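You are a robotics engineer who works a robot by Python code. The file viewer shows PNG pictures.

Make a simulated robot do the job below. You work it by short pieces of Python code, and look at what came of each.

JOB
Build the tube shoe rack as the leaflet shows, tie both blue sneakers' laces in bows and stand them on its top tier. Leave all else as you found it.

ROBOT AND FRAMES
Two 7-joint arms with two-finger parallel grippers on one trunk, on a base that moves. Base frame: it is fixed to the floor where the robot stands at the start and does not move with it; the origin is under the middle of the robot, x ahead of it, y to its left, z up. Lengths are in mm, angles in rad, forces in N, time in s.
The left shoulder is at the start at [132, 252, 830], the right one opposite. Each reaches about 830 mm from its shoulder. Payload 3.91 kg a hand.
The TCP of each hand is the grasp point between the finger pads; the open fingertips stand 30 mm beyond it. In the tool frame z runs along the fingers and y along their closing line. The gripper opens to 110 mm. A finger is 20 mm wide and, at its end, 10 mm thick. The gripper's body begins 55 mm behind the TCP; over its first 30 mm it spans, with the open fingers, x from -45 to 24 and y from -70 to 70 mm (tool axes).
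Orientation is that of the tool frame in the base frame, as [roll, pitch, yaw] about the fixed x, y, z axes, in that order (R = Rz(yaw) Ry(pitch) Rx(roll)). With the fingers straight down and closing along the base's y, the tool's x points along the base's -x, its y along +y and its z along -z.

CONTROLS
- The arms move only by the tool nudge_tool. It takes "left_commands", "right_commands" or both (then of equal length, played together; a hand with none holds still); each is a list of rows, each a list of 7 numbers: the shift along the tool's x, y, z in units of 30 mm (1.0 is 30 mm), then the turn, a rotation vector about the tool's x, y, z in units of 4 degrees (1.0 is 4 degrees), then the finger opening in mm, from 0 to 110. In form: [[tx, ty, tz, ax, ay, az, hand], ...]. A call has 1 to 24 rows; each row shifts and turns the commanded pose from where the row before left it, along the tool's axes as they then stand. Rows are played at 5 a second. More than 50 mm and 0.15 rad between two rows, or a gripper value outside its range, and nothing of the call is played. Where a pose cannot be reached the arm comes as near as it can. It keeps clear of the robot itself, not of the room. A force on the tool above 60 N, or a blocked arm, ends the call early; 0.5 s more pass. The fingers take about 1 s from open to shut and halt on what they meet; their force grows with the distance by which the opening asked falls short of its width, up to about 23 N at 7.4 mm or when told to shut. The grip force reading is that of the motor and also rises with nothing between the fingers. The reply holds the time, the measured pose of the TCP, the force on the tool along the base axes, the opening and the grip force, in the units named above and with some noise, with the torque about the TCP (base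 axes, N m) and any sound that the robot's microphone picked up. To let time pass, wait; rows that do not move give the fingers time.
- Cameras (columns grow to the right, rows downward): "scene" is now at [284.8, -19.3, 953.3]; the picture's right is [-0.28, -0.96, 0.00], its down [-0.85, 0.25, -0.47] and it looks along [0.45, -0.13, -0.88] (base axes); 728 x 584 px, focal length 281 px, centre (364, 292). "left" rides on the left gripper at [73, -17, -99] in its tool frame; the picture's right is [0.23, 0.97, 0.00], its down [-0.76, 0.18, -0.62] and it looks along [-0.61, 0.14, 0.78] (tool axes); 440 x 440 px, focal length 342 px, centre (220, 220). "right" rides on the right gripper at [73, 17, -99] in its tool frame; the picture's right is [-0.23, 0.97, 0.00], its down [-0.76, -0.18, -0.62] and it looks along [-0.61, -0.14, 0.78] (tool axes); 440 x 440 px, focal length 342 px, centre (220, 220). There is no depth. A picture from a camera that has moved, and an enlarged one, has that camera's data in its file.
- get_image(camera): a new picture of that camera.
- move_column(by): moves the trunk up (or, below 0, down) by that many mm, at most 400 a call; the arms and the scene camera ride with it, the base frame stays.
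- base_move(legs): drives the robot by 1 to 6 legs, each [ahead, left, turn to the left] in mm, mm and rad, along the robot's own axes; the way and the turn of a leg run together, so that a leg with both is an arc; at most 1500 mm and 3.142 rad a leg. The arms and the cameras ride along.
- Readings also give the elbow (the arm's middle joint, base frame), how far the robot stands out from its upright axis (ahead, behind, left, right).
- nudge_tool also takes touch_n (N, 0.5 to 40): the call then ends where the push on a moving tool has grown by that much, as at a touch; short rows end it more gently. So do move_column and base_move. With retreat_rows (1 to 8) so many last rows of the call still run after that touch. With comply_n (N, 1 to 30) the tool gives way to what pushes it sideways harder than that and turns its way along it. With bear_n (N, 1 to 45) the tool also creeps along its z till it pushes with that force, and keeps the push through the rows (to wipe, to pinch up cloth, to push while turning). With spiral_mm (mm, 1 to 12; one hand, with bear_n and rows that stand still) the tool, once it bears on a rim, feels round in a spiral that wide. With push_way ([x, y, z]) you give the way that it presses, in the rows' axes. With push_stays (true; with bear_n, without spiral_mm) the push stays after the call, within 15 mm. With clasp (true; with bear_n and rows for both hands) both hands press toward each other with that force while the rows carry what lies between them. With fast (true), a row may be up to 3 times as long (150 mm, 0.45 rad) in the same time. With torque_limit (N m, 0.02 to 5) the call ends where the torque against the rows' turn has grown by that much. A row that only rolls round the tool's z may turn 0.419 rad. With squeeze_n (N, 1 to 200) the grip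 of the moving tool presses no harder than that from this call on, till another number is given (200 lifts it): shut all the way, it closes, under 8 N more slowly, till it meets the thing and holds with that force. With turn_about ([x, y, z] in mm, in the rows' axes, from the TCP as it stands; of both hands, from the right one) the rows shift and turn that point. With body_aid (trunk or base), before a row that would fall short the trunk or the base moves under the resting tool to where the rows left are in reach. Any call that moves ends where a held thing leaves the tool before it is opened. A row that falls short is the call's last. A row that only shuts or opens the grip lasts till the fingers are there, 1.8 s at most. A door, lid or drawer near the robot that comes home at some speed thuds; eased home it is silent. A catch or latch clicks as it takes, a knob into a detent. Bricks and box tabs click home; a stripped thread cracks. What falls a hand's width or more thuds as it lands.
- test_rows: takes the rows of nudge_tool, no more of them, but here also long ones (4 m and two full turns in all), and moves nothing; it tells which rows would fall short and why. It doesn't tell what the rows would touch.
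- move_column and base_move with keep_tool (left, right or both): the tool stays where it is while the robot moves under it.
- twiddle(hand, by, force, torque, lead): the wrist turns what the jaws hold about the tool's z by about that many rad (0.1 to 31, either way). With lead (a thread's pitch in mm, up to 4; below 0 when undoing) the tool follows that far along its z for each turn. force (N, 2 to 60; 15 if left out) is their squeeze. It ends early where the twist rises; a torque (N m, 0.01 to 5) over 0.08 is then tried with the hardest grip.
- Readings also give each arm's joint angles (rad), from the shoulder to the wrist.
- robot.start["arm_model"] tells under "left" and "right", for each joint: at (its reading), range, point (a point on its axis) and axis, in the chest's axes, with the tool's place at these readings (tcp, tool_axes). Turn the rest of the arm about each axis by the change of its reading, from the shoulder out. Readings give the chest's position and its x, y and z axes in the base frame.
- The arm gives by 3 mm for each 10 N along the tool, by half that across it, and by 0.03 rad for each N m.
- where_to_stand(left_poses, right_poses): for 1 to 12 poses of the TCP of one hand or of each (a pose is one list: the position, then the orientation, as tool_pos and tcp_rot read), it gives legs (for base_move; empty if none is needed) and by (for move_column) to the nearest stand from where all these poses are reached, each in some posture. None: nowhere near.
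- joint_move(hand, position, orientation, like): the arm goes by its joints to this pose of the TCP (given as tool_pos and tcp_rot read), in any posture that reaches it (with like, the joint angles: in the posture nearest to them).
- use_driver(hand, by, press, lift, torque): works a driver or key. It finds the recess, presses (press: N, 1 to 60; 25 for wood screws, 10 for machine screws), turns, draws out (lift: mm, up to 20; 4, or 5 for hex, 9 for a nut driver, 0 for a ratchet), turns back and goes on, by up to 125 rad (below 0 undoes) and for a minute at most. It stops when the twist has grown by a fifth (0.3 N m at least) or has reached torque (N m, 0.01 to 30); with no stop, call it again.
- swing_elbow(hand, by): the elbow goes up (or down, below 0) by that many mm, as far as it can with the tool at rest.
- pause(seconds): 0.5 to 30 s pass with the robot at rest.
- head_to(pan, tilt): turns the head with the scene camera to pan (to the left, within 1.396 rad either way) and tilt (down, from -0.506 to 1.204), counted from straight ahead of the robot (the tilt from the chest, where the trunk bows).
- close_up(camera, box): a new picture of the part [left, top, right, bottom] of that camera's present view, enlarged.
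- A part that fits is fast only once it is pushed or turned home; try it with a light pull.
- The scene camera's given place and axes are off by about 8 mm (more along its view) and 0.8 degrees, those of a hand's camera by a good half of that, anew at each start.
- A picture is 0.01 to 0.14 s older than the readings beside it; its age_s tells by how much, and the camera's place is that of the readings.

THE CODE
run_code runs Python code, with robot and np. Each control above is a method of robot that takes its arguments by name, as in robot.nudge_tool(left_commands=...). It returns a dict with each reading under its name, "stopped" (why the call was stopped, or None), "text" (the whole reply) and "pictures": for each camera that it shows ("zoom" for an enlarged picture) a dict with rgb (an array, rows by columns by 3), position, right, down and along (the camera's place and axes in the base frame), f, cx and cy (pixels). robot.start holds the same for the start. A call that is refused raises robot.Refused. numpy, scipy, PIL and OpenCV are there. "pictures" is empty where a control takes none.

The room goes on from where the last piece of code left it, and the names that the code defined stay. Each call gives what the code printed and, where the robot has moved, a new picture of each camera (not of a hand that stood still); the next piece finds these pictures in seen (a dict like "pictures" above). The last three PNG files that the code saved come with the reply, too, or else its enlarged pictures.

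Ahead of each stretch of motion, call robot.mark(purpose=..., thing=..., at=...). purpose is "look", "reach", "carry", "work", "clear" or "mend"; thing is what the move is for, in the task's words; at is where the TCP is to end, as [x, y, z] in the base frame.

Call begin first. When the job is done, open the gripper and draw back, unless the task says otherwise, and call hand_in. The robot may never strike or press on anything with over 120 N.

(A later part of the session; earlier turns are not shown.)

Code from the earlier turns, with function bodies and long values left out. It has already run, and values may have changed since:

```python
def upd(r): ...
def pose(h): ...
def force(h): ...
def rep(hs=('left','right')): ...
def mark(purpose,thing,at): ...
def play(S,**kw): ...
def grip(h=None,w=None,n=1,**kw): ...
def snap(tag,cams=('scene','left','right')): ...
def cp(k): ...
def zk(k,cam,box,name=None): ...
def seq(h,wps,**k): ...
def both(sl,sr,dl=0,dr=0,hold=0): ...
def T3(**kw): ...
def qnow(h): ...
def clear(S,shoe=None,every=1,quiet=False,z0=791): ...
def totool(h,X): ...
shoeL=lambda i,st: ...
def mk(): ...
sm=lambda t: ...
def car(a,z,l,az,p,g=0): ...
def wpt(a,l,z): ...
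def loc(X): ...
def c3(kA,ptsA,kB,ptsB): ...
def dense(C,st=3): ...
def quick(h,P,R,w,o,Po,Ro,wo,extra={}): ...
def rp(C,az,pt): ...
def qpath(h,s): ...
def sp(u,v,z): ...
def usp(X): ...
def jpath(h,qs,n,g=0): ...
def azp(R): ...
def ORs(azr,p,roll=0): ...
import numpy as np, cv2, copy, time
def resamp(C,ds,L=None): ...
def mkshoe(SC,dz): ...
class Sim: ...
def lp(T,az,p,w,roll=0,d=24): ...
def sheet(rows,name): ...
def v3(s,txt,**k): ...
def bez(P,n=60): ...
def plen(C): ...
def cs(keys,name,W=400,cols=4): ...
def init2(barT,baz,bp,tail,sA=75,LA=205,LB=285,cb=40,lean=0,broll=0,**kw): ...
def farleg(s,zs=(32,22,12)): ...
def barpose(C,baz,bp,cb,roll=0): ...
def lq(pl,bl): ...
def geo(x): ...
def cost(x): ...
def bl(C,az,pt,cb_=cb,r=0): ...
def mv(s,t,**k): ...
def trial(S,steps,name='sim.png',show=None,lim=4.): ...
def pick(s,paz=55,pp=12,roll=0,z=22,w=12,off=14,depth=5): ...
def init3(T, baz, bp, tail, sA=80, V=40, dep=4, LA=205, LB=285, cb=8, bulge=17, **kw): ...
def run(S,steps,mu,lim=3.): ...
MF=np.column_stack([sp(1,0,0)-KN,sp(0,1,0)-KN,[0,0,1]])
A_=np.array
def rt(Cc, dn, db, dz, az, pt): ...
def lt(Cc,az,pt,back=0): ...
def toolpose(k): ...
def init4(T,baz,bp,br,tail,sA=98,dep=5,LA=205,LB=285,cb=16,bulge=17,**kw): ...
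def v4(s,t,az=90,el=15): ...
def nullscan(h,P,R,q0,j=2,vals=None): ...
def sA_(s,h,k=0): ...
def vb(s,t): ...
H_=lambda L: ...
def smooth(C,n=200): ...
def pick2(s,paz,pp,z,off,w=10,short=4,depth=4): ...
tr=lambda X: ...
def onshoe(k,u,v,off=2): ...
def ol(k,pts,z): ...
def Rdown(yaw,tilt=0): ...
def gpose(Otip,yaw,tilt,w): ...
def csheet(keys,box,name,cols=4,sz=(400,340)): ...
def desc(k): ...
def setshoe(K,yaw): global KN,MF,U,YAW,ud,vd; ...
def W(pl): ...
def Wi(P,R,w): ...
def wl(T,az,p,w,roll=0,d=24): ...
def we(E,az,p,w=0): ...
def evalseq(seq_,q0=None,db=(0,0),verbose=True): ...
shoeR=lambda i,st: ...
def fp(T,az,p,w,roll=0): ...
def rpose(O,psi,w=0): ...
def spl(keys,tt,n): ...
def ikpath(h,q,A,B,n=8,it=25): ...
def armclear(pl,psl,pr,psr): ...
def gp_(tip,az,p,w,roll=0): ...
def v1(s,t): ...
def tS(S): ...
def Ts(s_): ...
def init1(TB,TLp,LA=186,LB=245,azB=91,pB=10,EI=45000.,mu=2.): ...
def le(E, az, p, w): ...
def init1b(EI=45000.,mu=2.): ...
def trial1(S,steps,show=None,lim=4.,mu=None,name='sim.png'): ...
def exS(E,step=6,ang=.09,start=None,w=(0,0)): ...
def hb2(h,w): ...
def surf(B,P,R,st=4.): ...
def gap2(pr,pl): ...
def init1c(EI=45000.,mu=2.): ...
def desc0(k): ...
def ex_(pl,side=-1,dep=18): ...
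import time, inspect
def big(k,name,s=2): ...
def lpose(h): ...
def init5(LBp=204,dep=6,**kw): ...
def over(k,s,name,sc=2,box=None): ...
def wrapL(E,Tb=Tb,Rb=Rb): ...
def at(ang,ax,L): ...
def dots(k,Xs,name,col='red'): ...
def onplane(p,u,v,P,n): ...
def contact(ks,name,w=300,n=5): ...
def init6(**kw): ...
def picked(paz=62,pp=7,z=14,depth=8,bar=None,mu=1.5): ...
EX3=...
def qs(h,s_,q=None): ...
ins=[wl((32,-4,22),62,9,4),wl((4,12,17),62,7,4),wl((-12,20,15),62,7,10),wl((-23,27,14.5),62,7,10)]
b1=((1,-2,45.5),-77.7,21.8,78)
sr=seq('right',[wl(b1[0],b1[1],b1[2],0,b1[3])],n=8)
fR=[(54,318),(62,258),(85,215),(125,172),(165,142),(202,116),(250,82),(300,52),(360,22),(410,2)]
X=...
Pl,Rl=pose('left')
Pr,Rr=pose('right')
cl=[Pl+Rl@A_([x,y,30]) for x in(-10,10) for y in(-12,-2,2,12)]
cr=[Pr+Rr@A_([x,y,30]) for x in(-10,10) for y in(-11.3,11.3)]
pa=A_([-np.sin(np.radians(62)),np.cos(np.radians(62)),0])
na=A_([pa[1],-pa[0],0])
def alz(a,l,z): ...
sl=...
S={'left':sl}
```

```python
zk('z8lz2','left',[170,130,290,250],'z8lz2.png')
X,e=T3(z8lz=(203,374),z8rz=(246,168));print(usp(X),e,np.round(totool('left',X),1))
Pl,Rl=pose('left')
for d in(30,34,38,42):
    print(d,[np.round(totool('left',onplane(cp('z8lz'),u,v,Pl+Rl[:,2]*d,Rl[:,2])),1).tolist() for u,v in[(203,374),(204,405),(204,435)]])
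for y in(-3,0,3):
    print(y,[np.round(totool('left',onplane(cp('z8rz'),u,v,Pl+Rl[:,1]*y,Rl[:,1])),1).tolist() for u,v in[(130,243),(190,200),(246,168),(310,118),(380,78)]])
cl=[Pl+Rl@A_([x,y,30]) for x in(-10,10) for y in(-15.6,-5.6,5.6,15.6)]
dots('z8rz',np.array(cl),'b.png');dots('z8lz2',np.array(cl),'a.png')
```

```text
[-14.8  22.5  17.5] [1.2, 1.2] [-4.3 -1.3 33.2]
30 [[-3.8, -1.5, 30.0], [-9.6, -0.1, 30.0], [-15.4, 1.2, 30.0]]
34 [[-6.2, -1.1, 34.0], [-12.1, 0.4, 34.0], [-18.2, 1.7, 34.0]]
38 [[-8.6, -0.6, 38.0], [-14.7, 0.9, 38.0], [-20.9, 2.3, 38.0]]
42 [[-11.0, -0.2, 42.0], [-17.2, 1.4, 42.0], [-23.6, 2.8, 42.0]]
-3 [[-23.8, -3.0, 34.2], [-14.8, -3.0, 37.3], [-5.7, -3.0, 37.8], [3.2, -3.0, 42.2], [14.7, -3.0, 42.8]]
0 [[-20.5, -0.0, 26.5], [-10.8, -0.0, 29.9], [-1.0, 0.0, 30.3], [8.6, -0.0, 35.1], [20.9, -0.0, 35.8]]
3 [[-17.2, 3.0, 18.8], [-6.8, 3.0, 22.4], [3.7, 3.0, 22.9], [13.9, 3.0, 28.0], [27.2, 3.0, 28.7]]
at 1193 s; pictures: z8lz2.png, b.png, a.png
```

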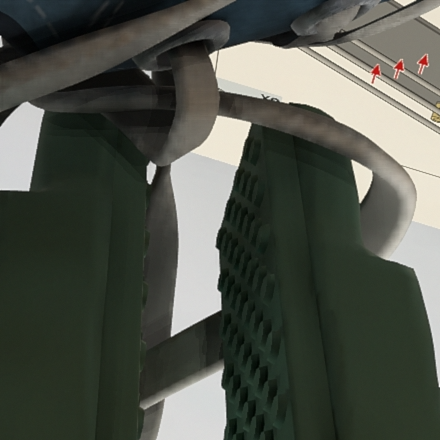

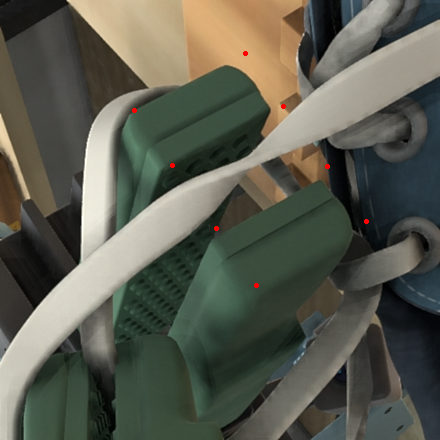

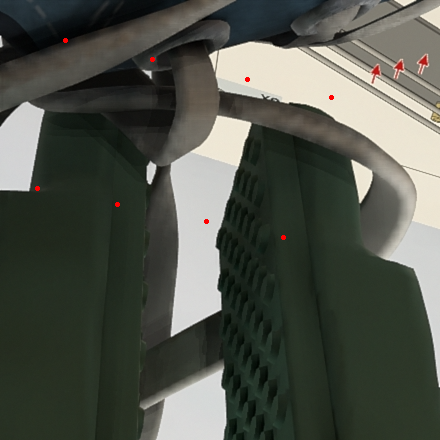

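```python
sl=seq('left',[wl(alz(17,12.4,15.3),62,8,12),wl(alz(30,12.4,14.5),62,8.5,12)],step=4,ang=.08,blend=0)
S={'left':sl};print(len(sl));print(min(gap2((*pose('right'),3),p) for p in sl));clear(S,every=3)
play(S,touch_n=3);rep()
snap('z9');zk('z9lz','left',[150,120,300,270],'z9lz.png');zk('z9rz','right',[180,0,370,190],'z9rz.png');zk('z9z','scene',[365,340,425,400],'z9z.png')
```

```text
6
(2.0, 'lfinb', 'rtipa')
arms 187.0@5  | fingers 1.8@5 rtipa/finb | hand-arm 107.8@5 rtipb | hands 28.3@5 rtipb/body | l_armz 82.5@0  | l_bench 28.3@0 cam | l_jmarg 51.4@5  | l_shoe 5.3@5 body | l_tipbench 105.7@5 tipa | l_tipshoe 8.4@0 tipb | rack 62.7@0 lcam
left P [768.28 303.42 911.1 ] z [0.945, -0.291, -0.15] y [0.295, 0.955, 0.003] F [-1.65 -1.44  0.3 ] T [0.01, -0.06, -0.03] w 10.6 gf 0.1 q [0.47, 0.11, -1.08, 1.64, -0.95, -0.83, 1.27]
right P [768.5  276.13 946.9 ] z [-0.5, 0.779, -0.377] y [0.031, -0.42, -0.907] F [ 2.08  0.69 -1.5 ] T [0.02, -0.01, -0.08] w 2.7 gf 22.9 q [0.9, 0.23, -0.5, 1.06, 1.68, -1.85, -2.97]
t 1195.0 stopped None []
at 1195 s; pictures: scene, left, z9lz.png, z9rz.png, z9z.png
```

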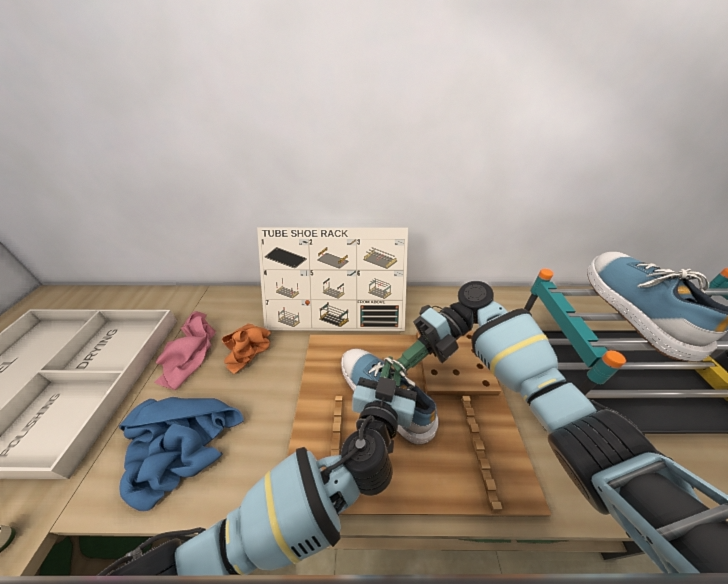

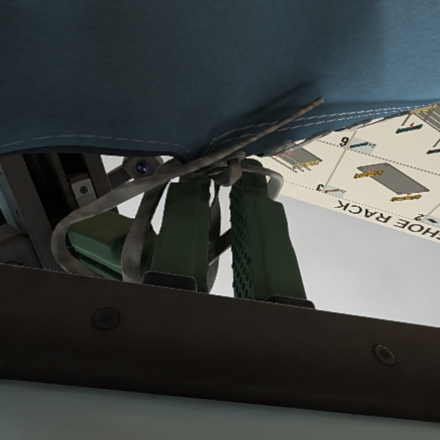

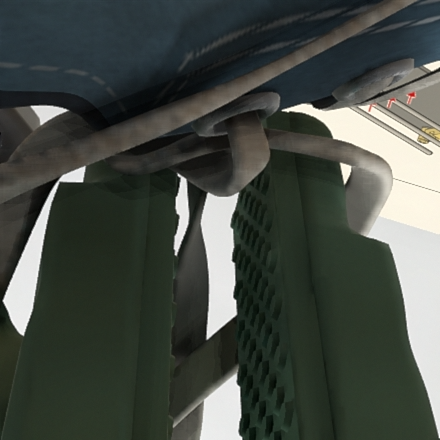

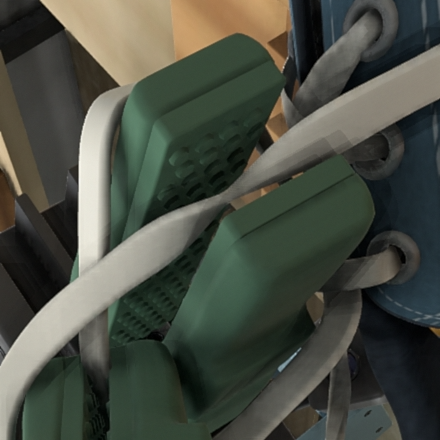

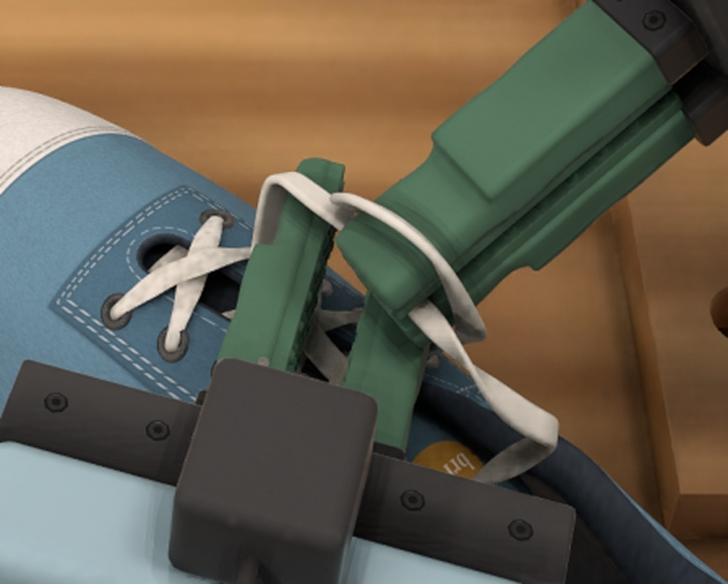

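```python
X,e=T3(z9lz=(197,195),z9rz=(225,197));print(usp(X),e,np.round(totool('left',X),1))
grip('left',0);rep()
snap('za');zk('zalz','left',[150,120,300,270],'zalz.png');zk('zarz','right',[180,0,370,190],'zarz.png');zk('zaz','scene',[365,340,425,400],'zaz.png')
```

```text
[-16.1  22.   17.7] [0.8, 0.8] [-2.5  0.  18.9]
left P [768.94 303.89 911.  ] z [0.945, -0.29, -0.15] y [0.293, 0.956, 0.003] F [-0.14  0.17 -0.3 ] T [-0.02, 0.01, 0.01] w 2.5 gf 22.5 q [0.47, 0.11, -1.08, 1.64, -0.95, -0.83, 1.28]
right P [768.01 276.03 947.3 ] z [-0.503, 0.78, -0.373] y [0.028, -0.416, -0.909] F [ 0.05 -0.13 -0.4 ] T [0.03, 0.02, 0.02] w 2.7 gf 23.5 q [0.9, 0.23, -0.5, 1.06, 1.68, -1.86, -2.97]
t 1195.6 stopped None []
at 1196 s; pictures: scene, left, zalz.png, zarz.png, zaz.png
```

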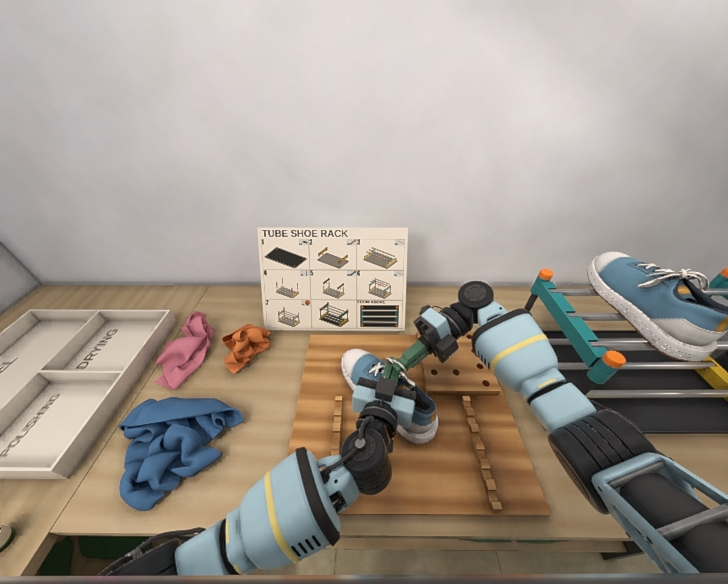

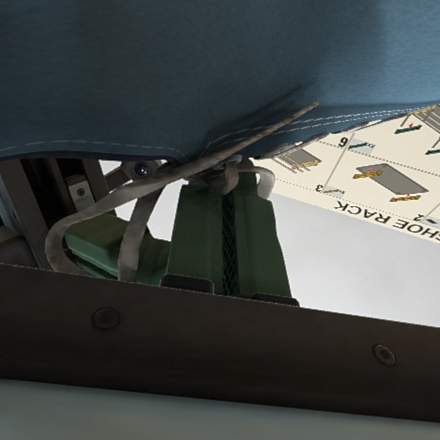

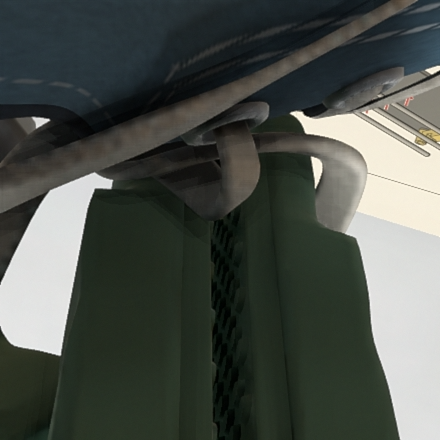

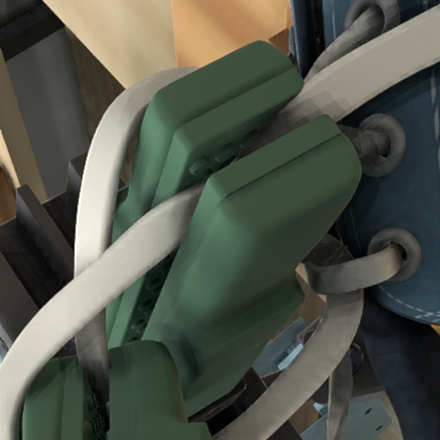

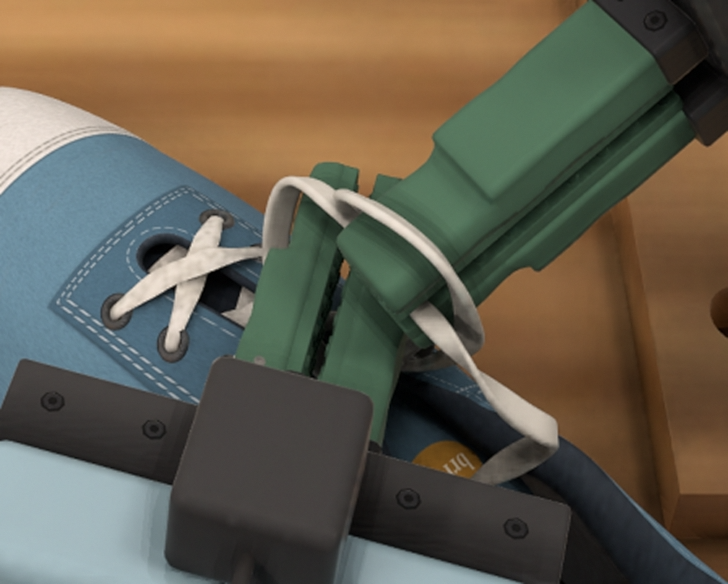

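```python
EX3[0]=(b1,((-10,14,15.5),66,9,0))
SP,TP=picked(62,8.5,14.5,8)
t0=time.time()
for mu in(1.5,2.2):
    o,s=run(SP,EX3[:6],mu,lim=4.);print(mu,np.round([x for x in o if not isinstance(x,str)],2),o[-1],round(time.time()-t0))
    if mu==1.5: s15=s
sheet([v4(s15,'1.5'),v4(s,'2.2')],'sim.png')
```

```text
A 219.3543731198356 B 262.0836475068889
[-22.7  26.9  14.2] [128 131 134 137 140 143 146] [ 0.5 61.   5.6 32. ]
1.5 [0.02 0.13 0.71 1.28 1.32 0.23] 0.23 13
2.2 [0.02 0.1  1.52 4.12] STOP 0.35 19
at 1196 s; pictures: sim.png
```

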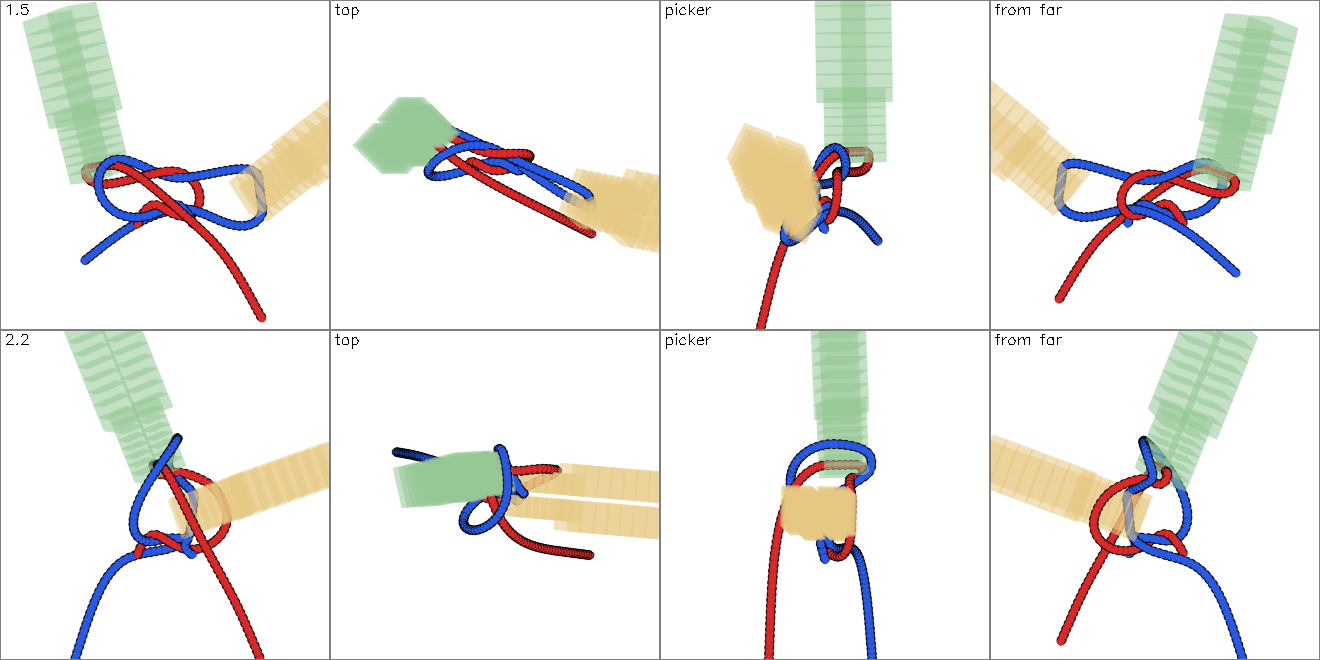

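```python
V1=[EX3[0],(((0.5,0.5,43.5),-79,36,79),((1,8,16),72,12,0)),(((-1,5,38.5),-83,66,82),((8,4,16),82,17,0)),(((-5,11,35),-86,82,84),((15,-3,15),90,25,0)),(((-12,17,32),-86,80,84),((23,-13,14),95,36,0))]+EX3[5:]
t0=time.time()
o,s=run(SP,V1[:6],2.2,lim=4.);print(np.round([x for x in o if not isinstance(x,str)],2),o[-1],round(time.time()-t0))
sheet([v4(s,'2.2')],'sim.png')
CMD={};SX=exS(V1);print(min(gap2(a,b) for a,b in zip(SX['right'],SX['left'])));clear(SX,every=2)
```

```text
[0.02 0.12 1.62 4.16] STOP 0.35 6
(2.8, 'lfinb', 'rtipa')
arms 85.6@47  | fingers 2.7@0 rtipa/finb | hand-arm 37.0@47 lcam | hands 26.1@18 rbody/dark | l_armz 80.3@40  | l_bench 29.2@0 cam | l_jmarg 17.1@47  | l_shoe 7.9@0 body | l_tipbench 95.4@46 tipa | l_tipshoe 5.4@16 tipa | r_armz 168.9@2  | r_bench 108.4@2 body | r_jmarg 3.1@0  | r_shoe 64.1@0 body | r_tipbench 103.4@47 tipb | r_tipshoe 21.6@36 tipb | rack 42.8@8 lcam
at 1196 s; pictures: sim.png
```

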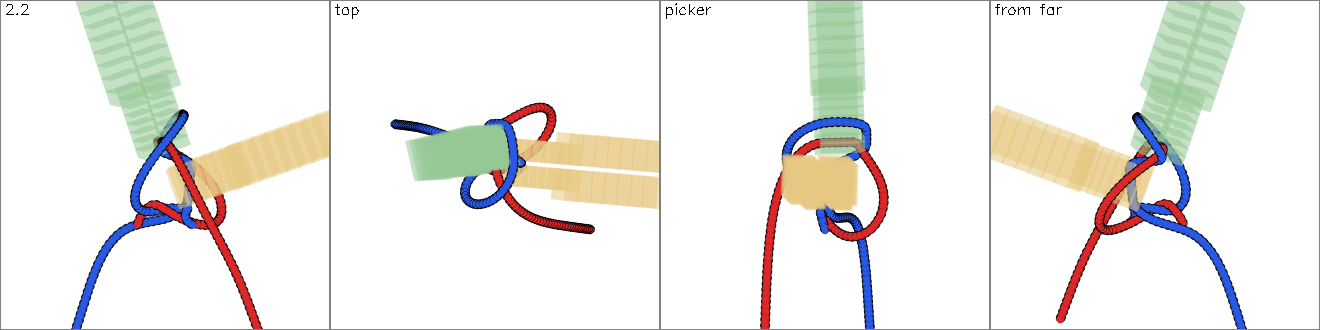

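```python
CMD={}
V1=[EX3[0],(((0.5,0.5,43.5),-79,38,79),((0,9,16),72,12,0)),(((-1,4,38.5),-83,68,84),((7,5,16),82,17,0))]
SX=exS(V1,step=5,ang=.08);print(len(SX['left']),min(gap2(a,b) for a,b in zip(SX['right'],SX['left'])));clear(SX,every=2);tS(SX)
mark('work','lace of the right blue sneaker',SX['left'][-1][0])
play(SX,touch_n=3);rep()
snap('zb');zk('zblz','left',[110,70,330,290],'zblz.png');zk('zbrz','right',[130,20,350,240],'zbrz.png');zk('zbz','scene',[365,340,435,410],'zbz.png')
```

```text
15 (2.3, 'lfinb', 'rtipa')
arms 191.0@0  | fingers 2.6@0 rtipa/finb | hand-arm 112.1@0 rtipb | hands 32.5@0 rtipb/body | l_armz 85.0@2  | l_bench 29.0@0 cam | l_jmarg 52.7@0  | l_shoe 6.8@0 body | l_tipbench 105.8@0 tipb | l_tipshoe 7.1@14 tipb | r_armz 168.9@2  | r_bench 108.5@2 body | r_jmarg 3.1@0  | r_shoe 64.0@0 body | r_tipbench 130.4@14 tipa | r_tipshoe 31.3@14 tipa | rack 42.7@10 lcam
every row is in reach
left P [739.47 315.68 917.8 ] z [0.764, -0.575, -0.294] y [0.601, 0.8, -0.003] F [ 1.75 -0.26 -0.4 ] T [0.05, -0.0, 0.0] w 2.5 gf 23.0 q [0.64, 0.37, -1.22, 1.87, -0.4, -0.71, 1.03]
right P [767.41 288.85 952.5 ] z [-0.23, 0.295, -0.927] y [0.48, -0.795, -0.372] F [-1.53  0.26 -0.6 ] T [-0.01, 0.02, 0.03] w 2.6 gf 23.6 q [1.13, 0.37, -0.99, 1.49, 1.34, -1.7, -2.75]
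t 1199.1 stopped None []
at 1200 s; pictures: scene, right, left, zblz.png, zbrz.png, zbz.png
```

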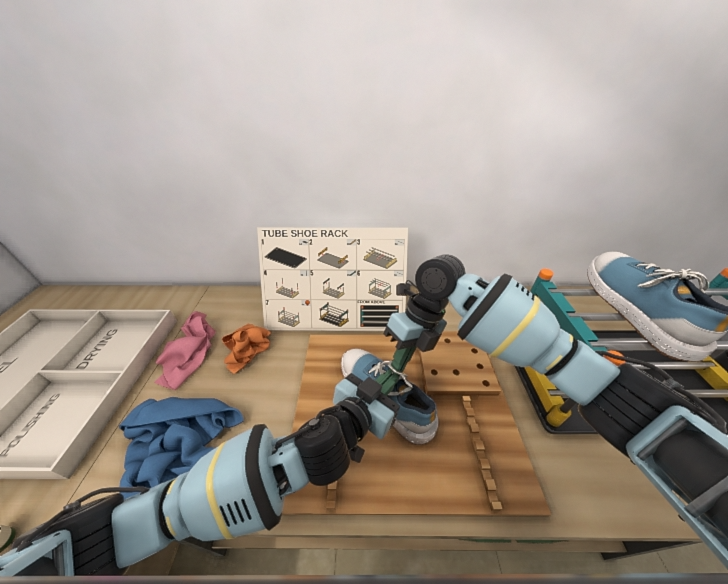

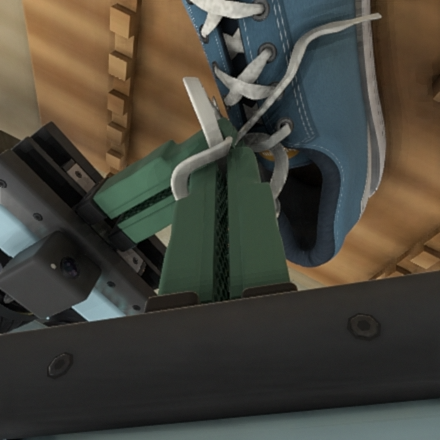

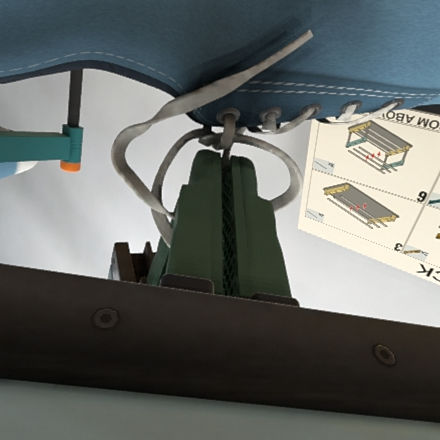

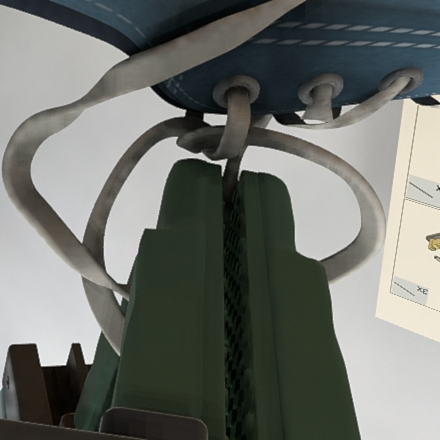

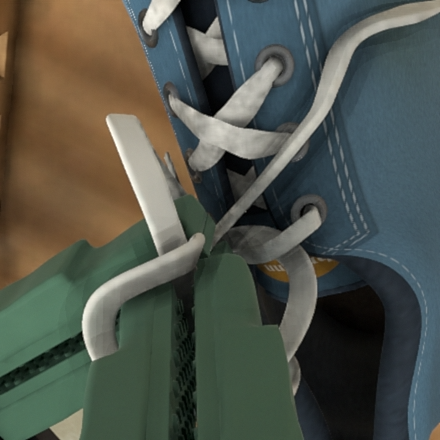

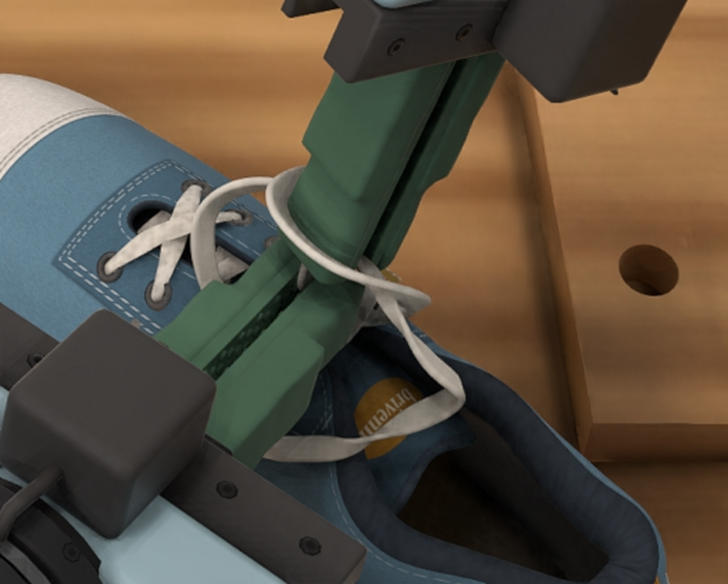

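```python
r=upd(robot.pause(seconds=1.5))
for h in('left','right'): print(h,np.round(force(h)@MF,2))
print(r['text'][:900])
zk('zbrz2','right',[185,115,275,205],'zbrz2.png');zk('zbz2','scene',[385,355,420,385],'zbz2.png')
for h in('left','right'):
    P,R=pose(h);print(h,usp(P+24*R[:,2]))
```

```text
left [-0.82  0.94 -0.8 ]
right [ 0.99 -1.65 -0.2 ]
clock: 1201.1
left_tool_pos: [-425.6, -2748.8, 917.8]
left_tcp_rot: [-3.131, 1.272, -0.203]
left_force: [-1.1, -0.6, -0.8]
left_mean force: [-1.28, -0.61, 0.13]
left_torque: [0.02, -0.02, 0.04]
left_grip_width: 2.5
left_gripper_force: 22.8
left_joint angles: [0.641, 0.372, -1.216, 1.868, -0.398, -0.714, 1.028]
left_elbow: [-22.7, -3001.5, 968.8]
right_tool_pos: [-462.0, -2736.3, 952.5]
right_tcp_rot: [-2.755, 0.04, -2.149]
right_force: [1.5, 1.2, -0.2]
right_mean force: [1.25, 0.27, 0.1]
right_torque: [0.01, -0.06, 0.03]
right_grip_width: 2.9
right_gripper_force: 23.0
right_joint angles: [1.126, 0.372, -0.984, 1.487, 1.335, -1.705, -2.752]
right_elbow: [-422.4, -2418.8, 1076.5]
trunk travel left (down, up): [-502.0, 12.0]
robot x, y, heading: [-18.6, -2613.7, -2.708]
stands out: [575.0, 280.0, 413.0, 429.0]
chest position: [-12.7, -2612.4, 1252.6]
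chest axes: [[-0.8934, -0.4134, -0.1759]
left [ 6.9  4.7 17.7]
right [ 0.2  3.6 37.3]
at 1201 s; pictures: scene, zbrz2.png, zbz2.png
```

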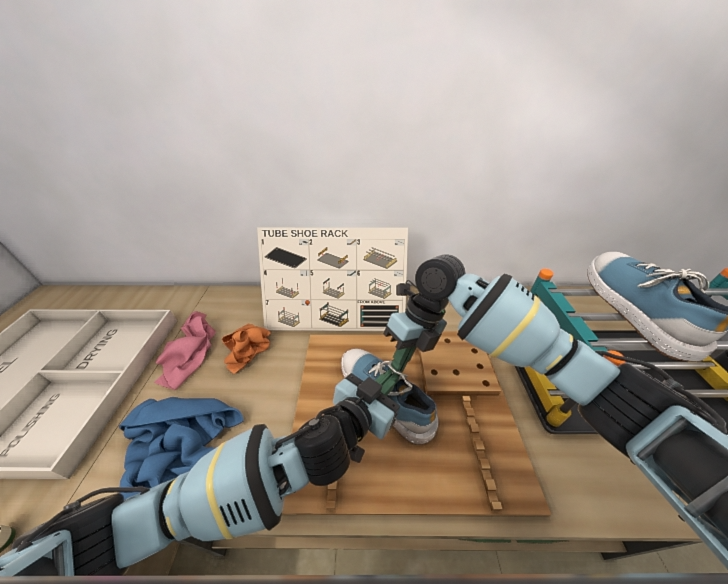

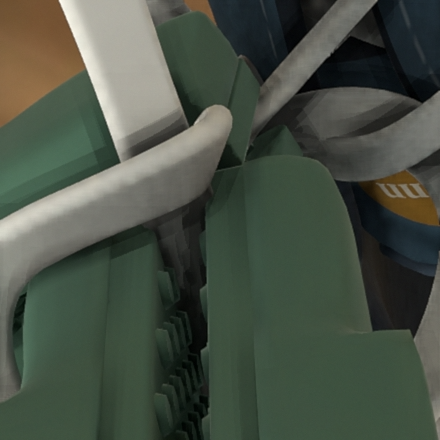

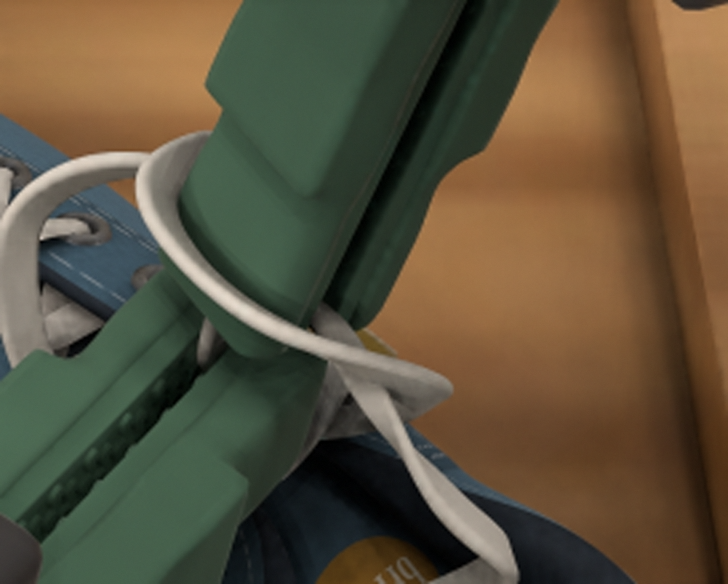

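```python
CMD={}
V=[(((-4,10,37),-86,82,85),((14,-2,15),89,24,0)),(((-9,14,36),-86,82,85),((19,-8,14.5),93,31,0))]
SX=exS(V,step=3.5,ang=.06);print(len(SX['left']),min(gap2(a,b) for a,b in zip(SX['right'],SX['left'])));clear(SX,every=2);tS(SX)
play(SX,touch_n=3);rep()
for h in('left','right'):
    P,R=pose(h);print(h,usp(P+24*R[:,2]),np.round(force(h)@MF,1))
snap('zc');zk('zclz','left',[110,70,330,290],'zclz.png');zk('zcrz','right',[130,20,350,240],'zcrz.png');zk('zcz','scene',[370,345,430,405],'zcz.png')
```

```text
8 (5.0, 'ltipb', 'rtipa')
arms 155.1@7  | fingers 5.0@0 rtipa/tipb | hand-arm 92.1@7 rbody | hands 29.7@7 rbody/dark | l_armz 124.2@0  | l_bench 53.5@0 cam | l_jmarg 57.5@7  | l_shoe 64.0@0 body | l_tipbench 104.8@7 tipa | l_tipshoe 5.4@6 tipa | r_armz 230.3@0  | r_bench 189.8@0 body | r_jmarg 25.3@0  | r_shoe 110.9@0 body | r_tipbench 129.6@0 tipa | r_tipshoe 30.4@0 tipa | rack 45.8@0 lcam
every row is in reach
STOPPED: stopped in row 7 (right hand): the force on the tool changed by as much as was asked; the commanded pose now lies on the row's line, as far along as the tool got
left P [731.93 317.72 917.6 ] z [0.639, -0.635, -0.435] y [0.704, 0.71, -0.001] F [-0.04 -0.09  0.4 ] T [-0.02, -0.02, -0.01] w 2.5 gf 22.9 q [0.82, 0.44, -1.34, 1.92, -0.05, -0.74, 0.89]
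right P [772.08 295.4  954.9 ] z [-0.097, 0.099, -0.99] y [0.579, -0.803, -0.137] F [-1.05 -0.84  0.1 ] T [0.0, 0.03, -0.01] w 2.9 gf 23.2 q [1.24, 0.35, -1.17, 1.54, 1.22, -1.71, -2.7]
t 1203.1 stopped stopped in row 7 (right hand): the force on the tool changed by as much as was asked; the commanded pose now lies on the row's line, as far along as the tool got []
left [14.9 -2.4 14.2] [-0.  -0.1  0.4]
right [-4.4 10.1 38.1] [ 0.1 -1.3  0.1]
at 1203 s; pictures: scene, right, left, zclz.png, zcrz.png, zcz.png
```

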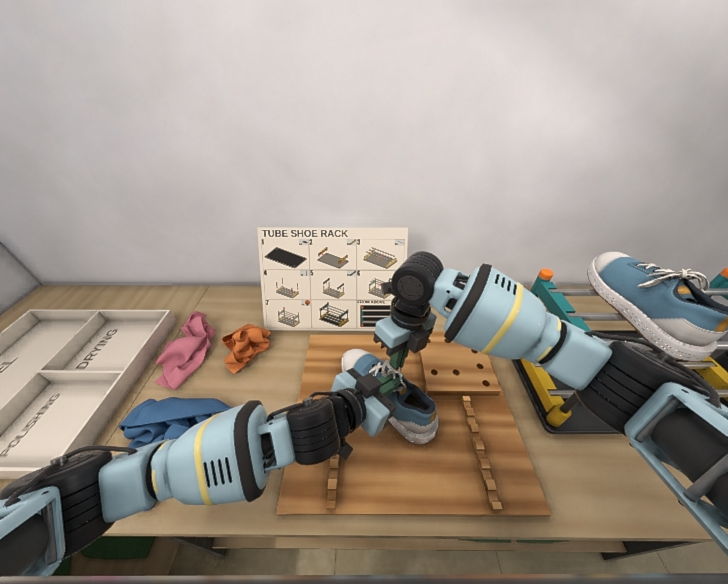

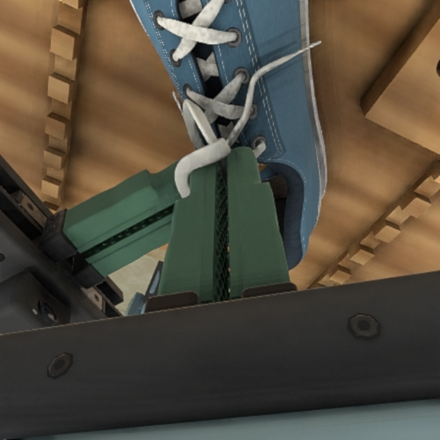

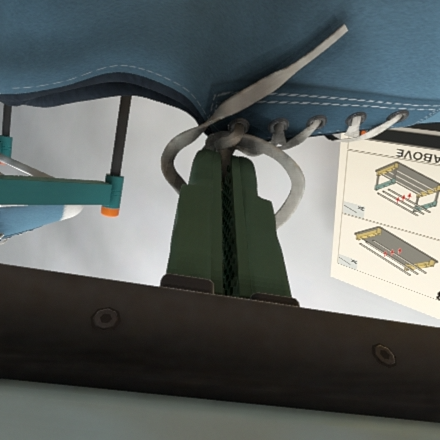

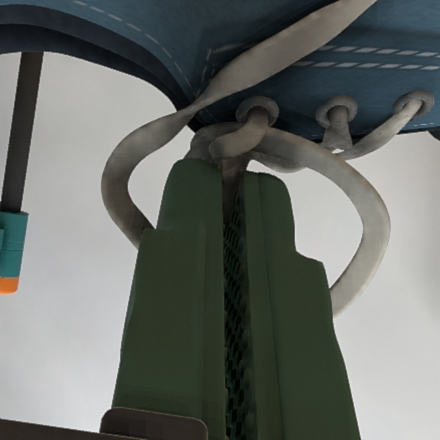

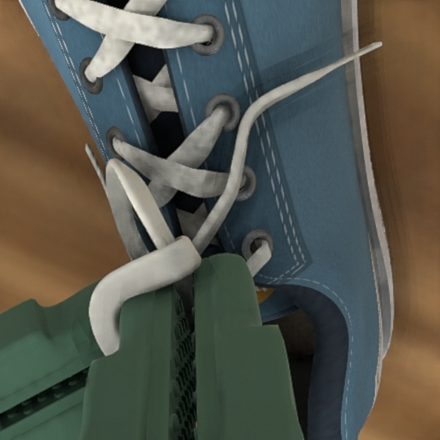

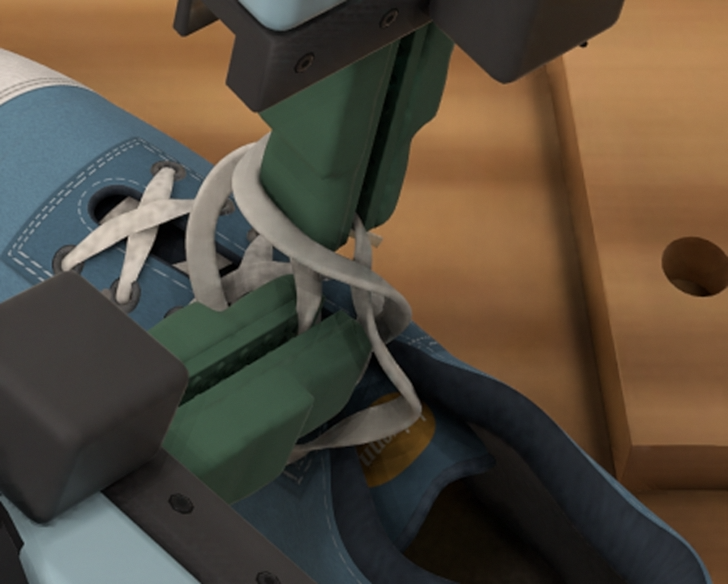

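```python
t0=time.time()
V0=[EX3[0],(((0.5,0.5,43.5),-79,38,79),((0,9,16),72,12,0)),(((-1,4,38.5),-83,68,84),((7,5,16),82,17,0)),(((-4,10,38),-86,82,85),((15,-2,14),89,24,0))]
o,S22=run(SP,V0,2.2,lim=9.);print(np.round([x for x in o if not isinstance(x,str)],2),o[-1],round(time.time()-t0))
rows=[v4(S22,'now')]
VA=[(((-9,14,36),-86,82,85),((19,-8,14.5),93,31,0)),(((-14,18,34),-86,78,84),((24,-15,13),95,36,0))]
VB=[(((-3,0,44),-86,80,85),((16,-3,14),90,26,0)),(((-6,-2,52),-86,76,85),((19,-7,14),92,30,0))]
for n,V in(('A',VA),('B',VB)):
    o,s=run(S22,V,2.2,lim=9.);print(n,np.round([x for x in o if not isinstance(x,str)],2),o[-1],round(time.time()-t0));rows.append(v4(s,n));globals()['S22'+n]=s
sheet(rows,'sim.png')
```

```text
[0.02 0.1  0.78 5.31] 5.31 9
A [4.45 2.26] 2.26 11
B [4.29 0.28] 0.28 14
at 1203 s; pictures: sim.png
```

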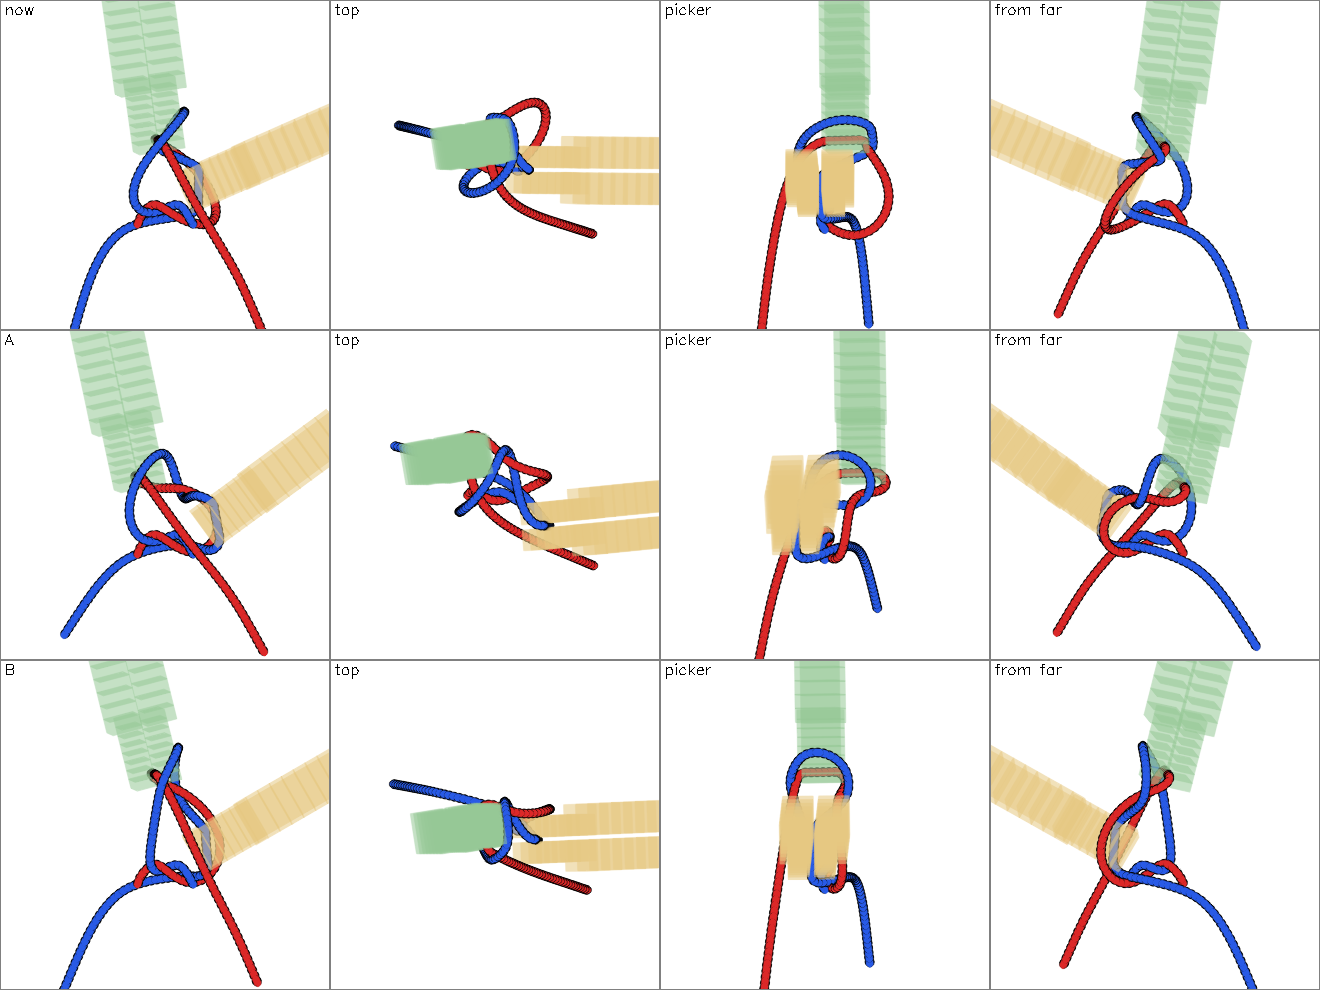

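```python
CMD={}
SX=exS(VA,step=3.5,ang=.06);print(len(SX['left']),min(gap2(a,b) for a,b in zip(SX['right'],SX['left'])));clear(SX,every=2);tS(SX)
play(SX,touch_n=8);rep()
def st():
    for h in('left','right'):
        P,R=pose(h);print(h,usp(P+24*R[:,2]),np.round(force(h)@MF,1))
st()
snap('zd');zk('zdlz','left',[110,70,330,290],'zdlz.png');zk('zdrz','right',[130,20,350,240],'zdrz.png');zk('zdz','scene',[370,345,430,405],'zdz.png')
```

```text
5 (11.2, 'ltipa', 'rtipb')
arms 156.5@2  | fingers 11.1@0 rtipb/tipa | hand-arm 92.7@0 rbody | hands 31.0@2 rbody/dark | l_armz 160.1@0  | l_bench 74.8@0 cam | l_jmarg 56.2@4  | l_shoe 82.9@0 body | l_tipbench 103.4@4 tipb | l_tipshoe 5.1@0 tipa | r_armz 252.4@4  | r_bench 198.3@4 body | r_jmarg 24.0@4  | r_shoe 113.8@4 body | r_tipbench 127.6@4 tipa | r_tipshoe 29.5@4 tipa | rack 59.2@0 lcam
every row is in reach
STOPPED: stopped in row 5 (left hand): the force on the tool changed by as much as was asked; the commanded pose now lies on the row's line, as far along as the tool got
left P [729.16 317.67 919.9 ] z [0.556, -0.627, -0.546] y [0.751, 0.66, 0.007] F [1.63 0.68 0.  ] T [-0.02, -0.0, 0.02] w 2.5 gf 23.3 q [0.95, 0.45, -1.41, 1.93, 0.19, -0.81, 0.8]
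right P [778.56 292.75 953.3 ] z [-0.112, 0.133, -0.985] y [0.576, -0.799, -0.174] F [-1.33 -0.49  0.4 ] T [0.01, 0.03, 0.01] w 2.9 gf 23.4 q [1.23, 0.35, -1.15, 1.51, 1.24, -1.69, -2.73]
t 1204.8 stopped stopped in row 5 (left hand): the force on the tool changed by as much as was asked; the commanded pose now lies on the row's line, as far along as the tool got []
left [18.3 -5.7 13.8] [-0.7  1.6  0. ]
right [-10.   13.2  36.7] [ 0.6 -1.3  0.4]
at 1205 s; pictures: scene, right, left, zdlz.png, zdrz.png, zdz.png
```

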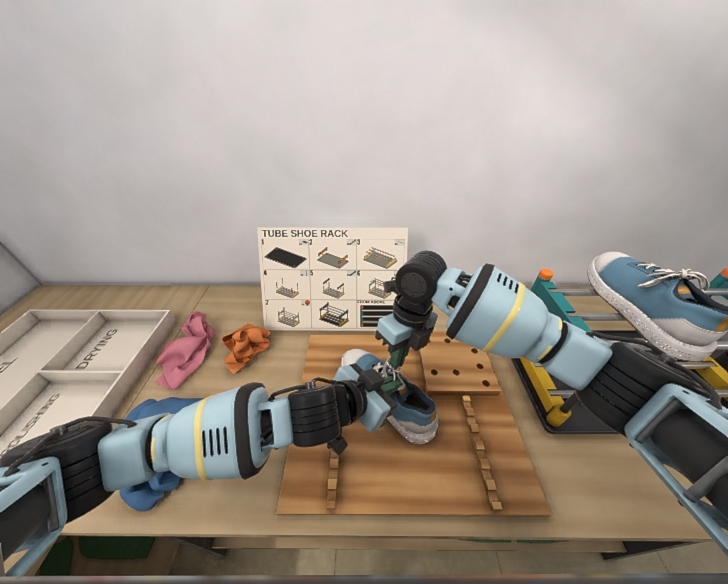

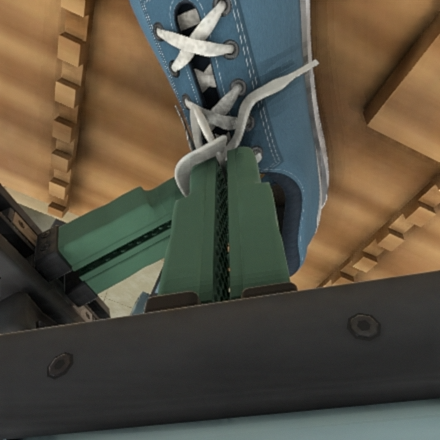

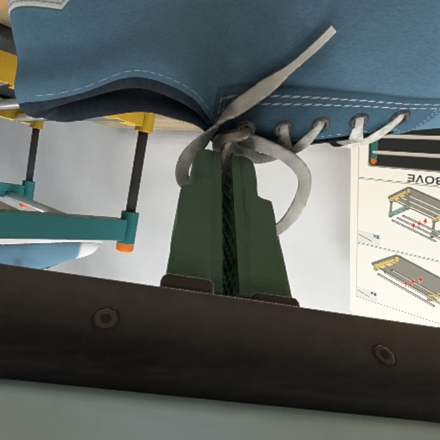

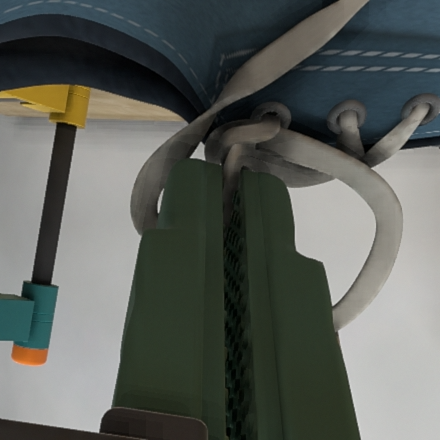

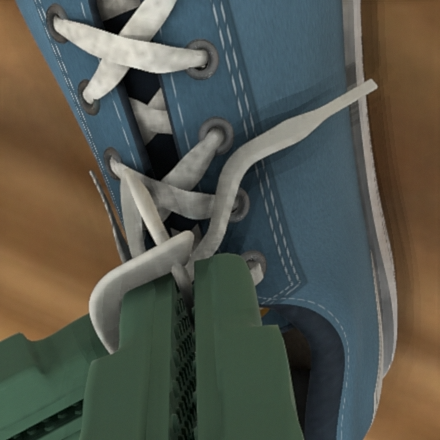

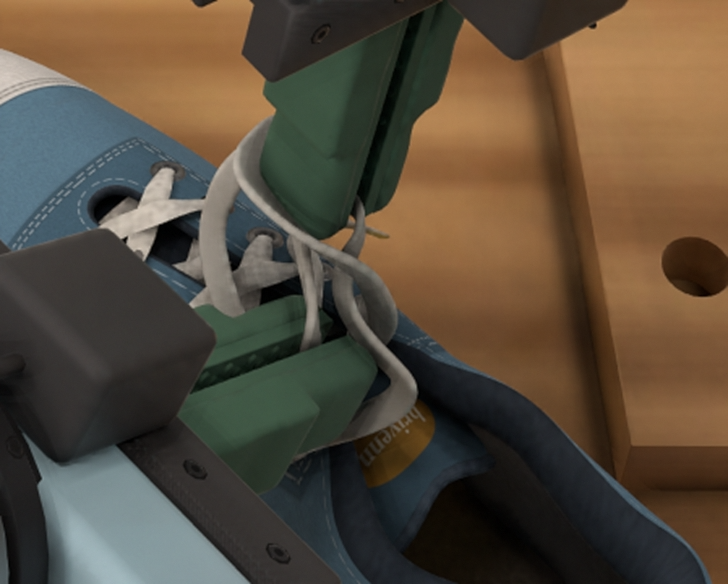

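```python
t0=time.time()
o,S3=run(SP,V0[:3]+[(((-3,7,38),-86,78,85),((11,2,15),86,21,0))],3.,lim=12.);print(np.round([x for x in o if not isinstance(x,str)],2),o[-1],round(time.time()-t0))
o,S3=run(S3,[V0[3],(((-10,13,36.7),-86,80,85),((18.3,-5.7,13.8),93,33,0))],3.,lim=12.);print(np.round([x for x in o if not isinstance(x,str)],2),o[-1],round(time.time()-t0))
rows=[v4(S3,'now')]
VC=[(((-9,-8,41),-88,76,88),((19,-4,14),92,33,0)),(((-19,-8,38),-88,72,88),((27,-5,14),90,35,0)),(((-32,-4,29),-88,72,65),((40,-8,12),82,38,12))]
s=S3
for i,V in enumerate(VC):
    o,s=run(s,[V],3.,lim=12.);print(i,np.round([x for x in o if not isinstance(x,str)],2),o[-1],round(time.time()-t0));rows.append(v4(s,str(i)))
sheet(rows,'sim.png')
```

```text
[0.02 0.06 1.34 6.01] 6.01 6
[6.63 4.65] 4.65 8
0 [1.84] 1.84 10
1 [0.15] 0.15 11
2 [0.23] 0.23 14
at 1205 s; pictures: sim.png
```

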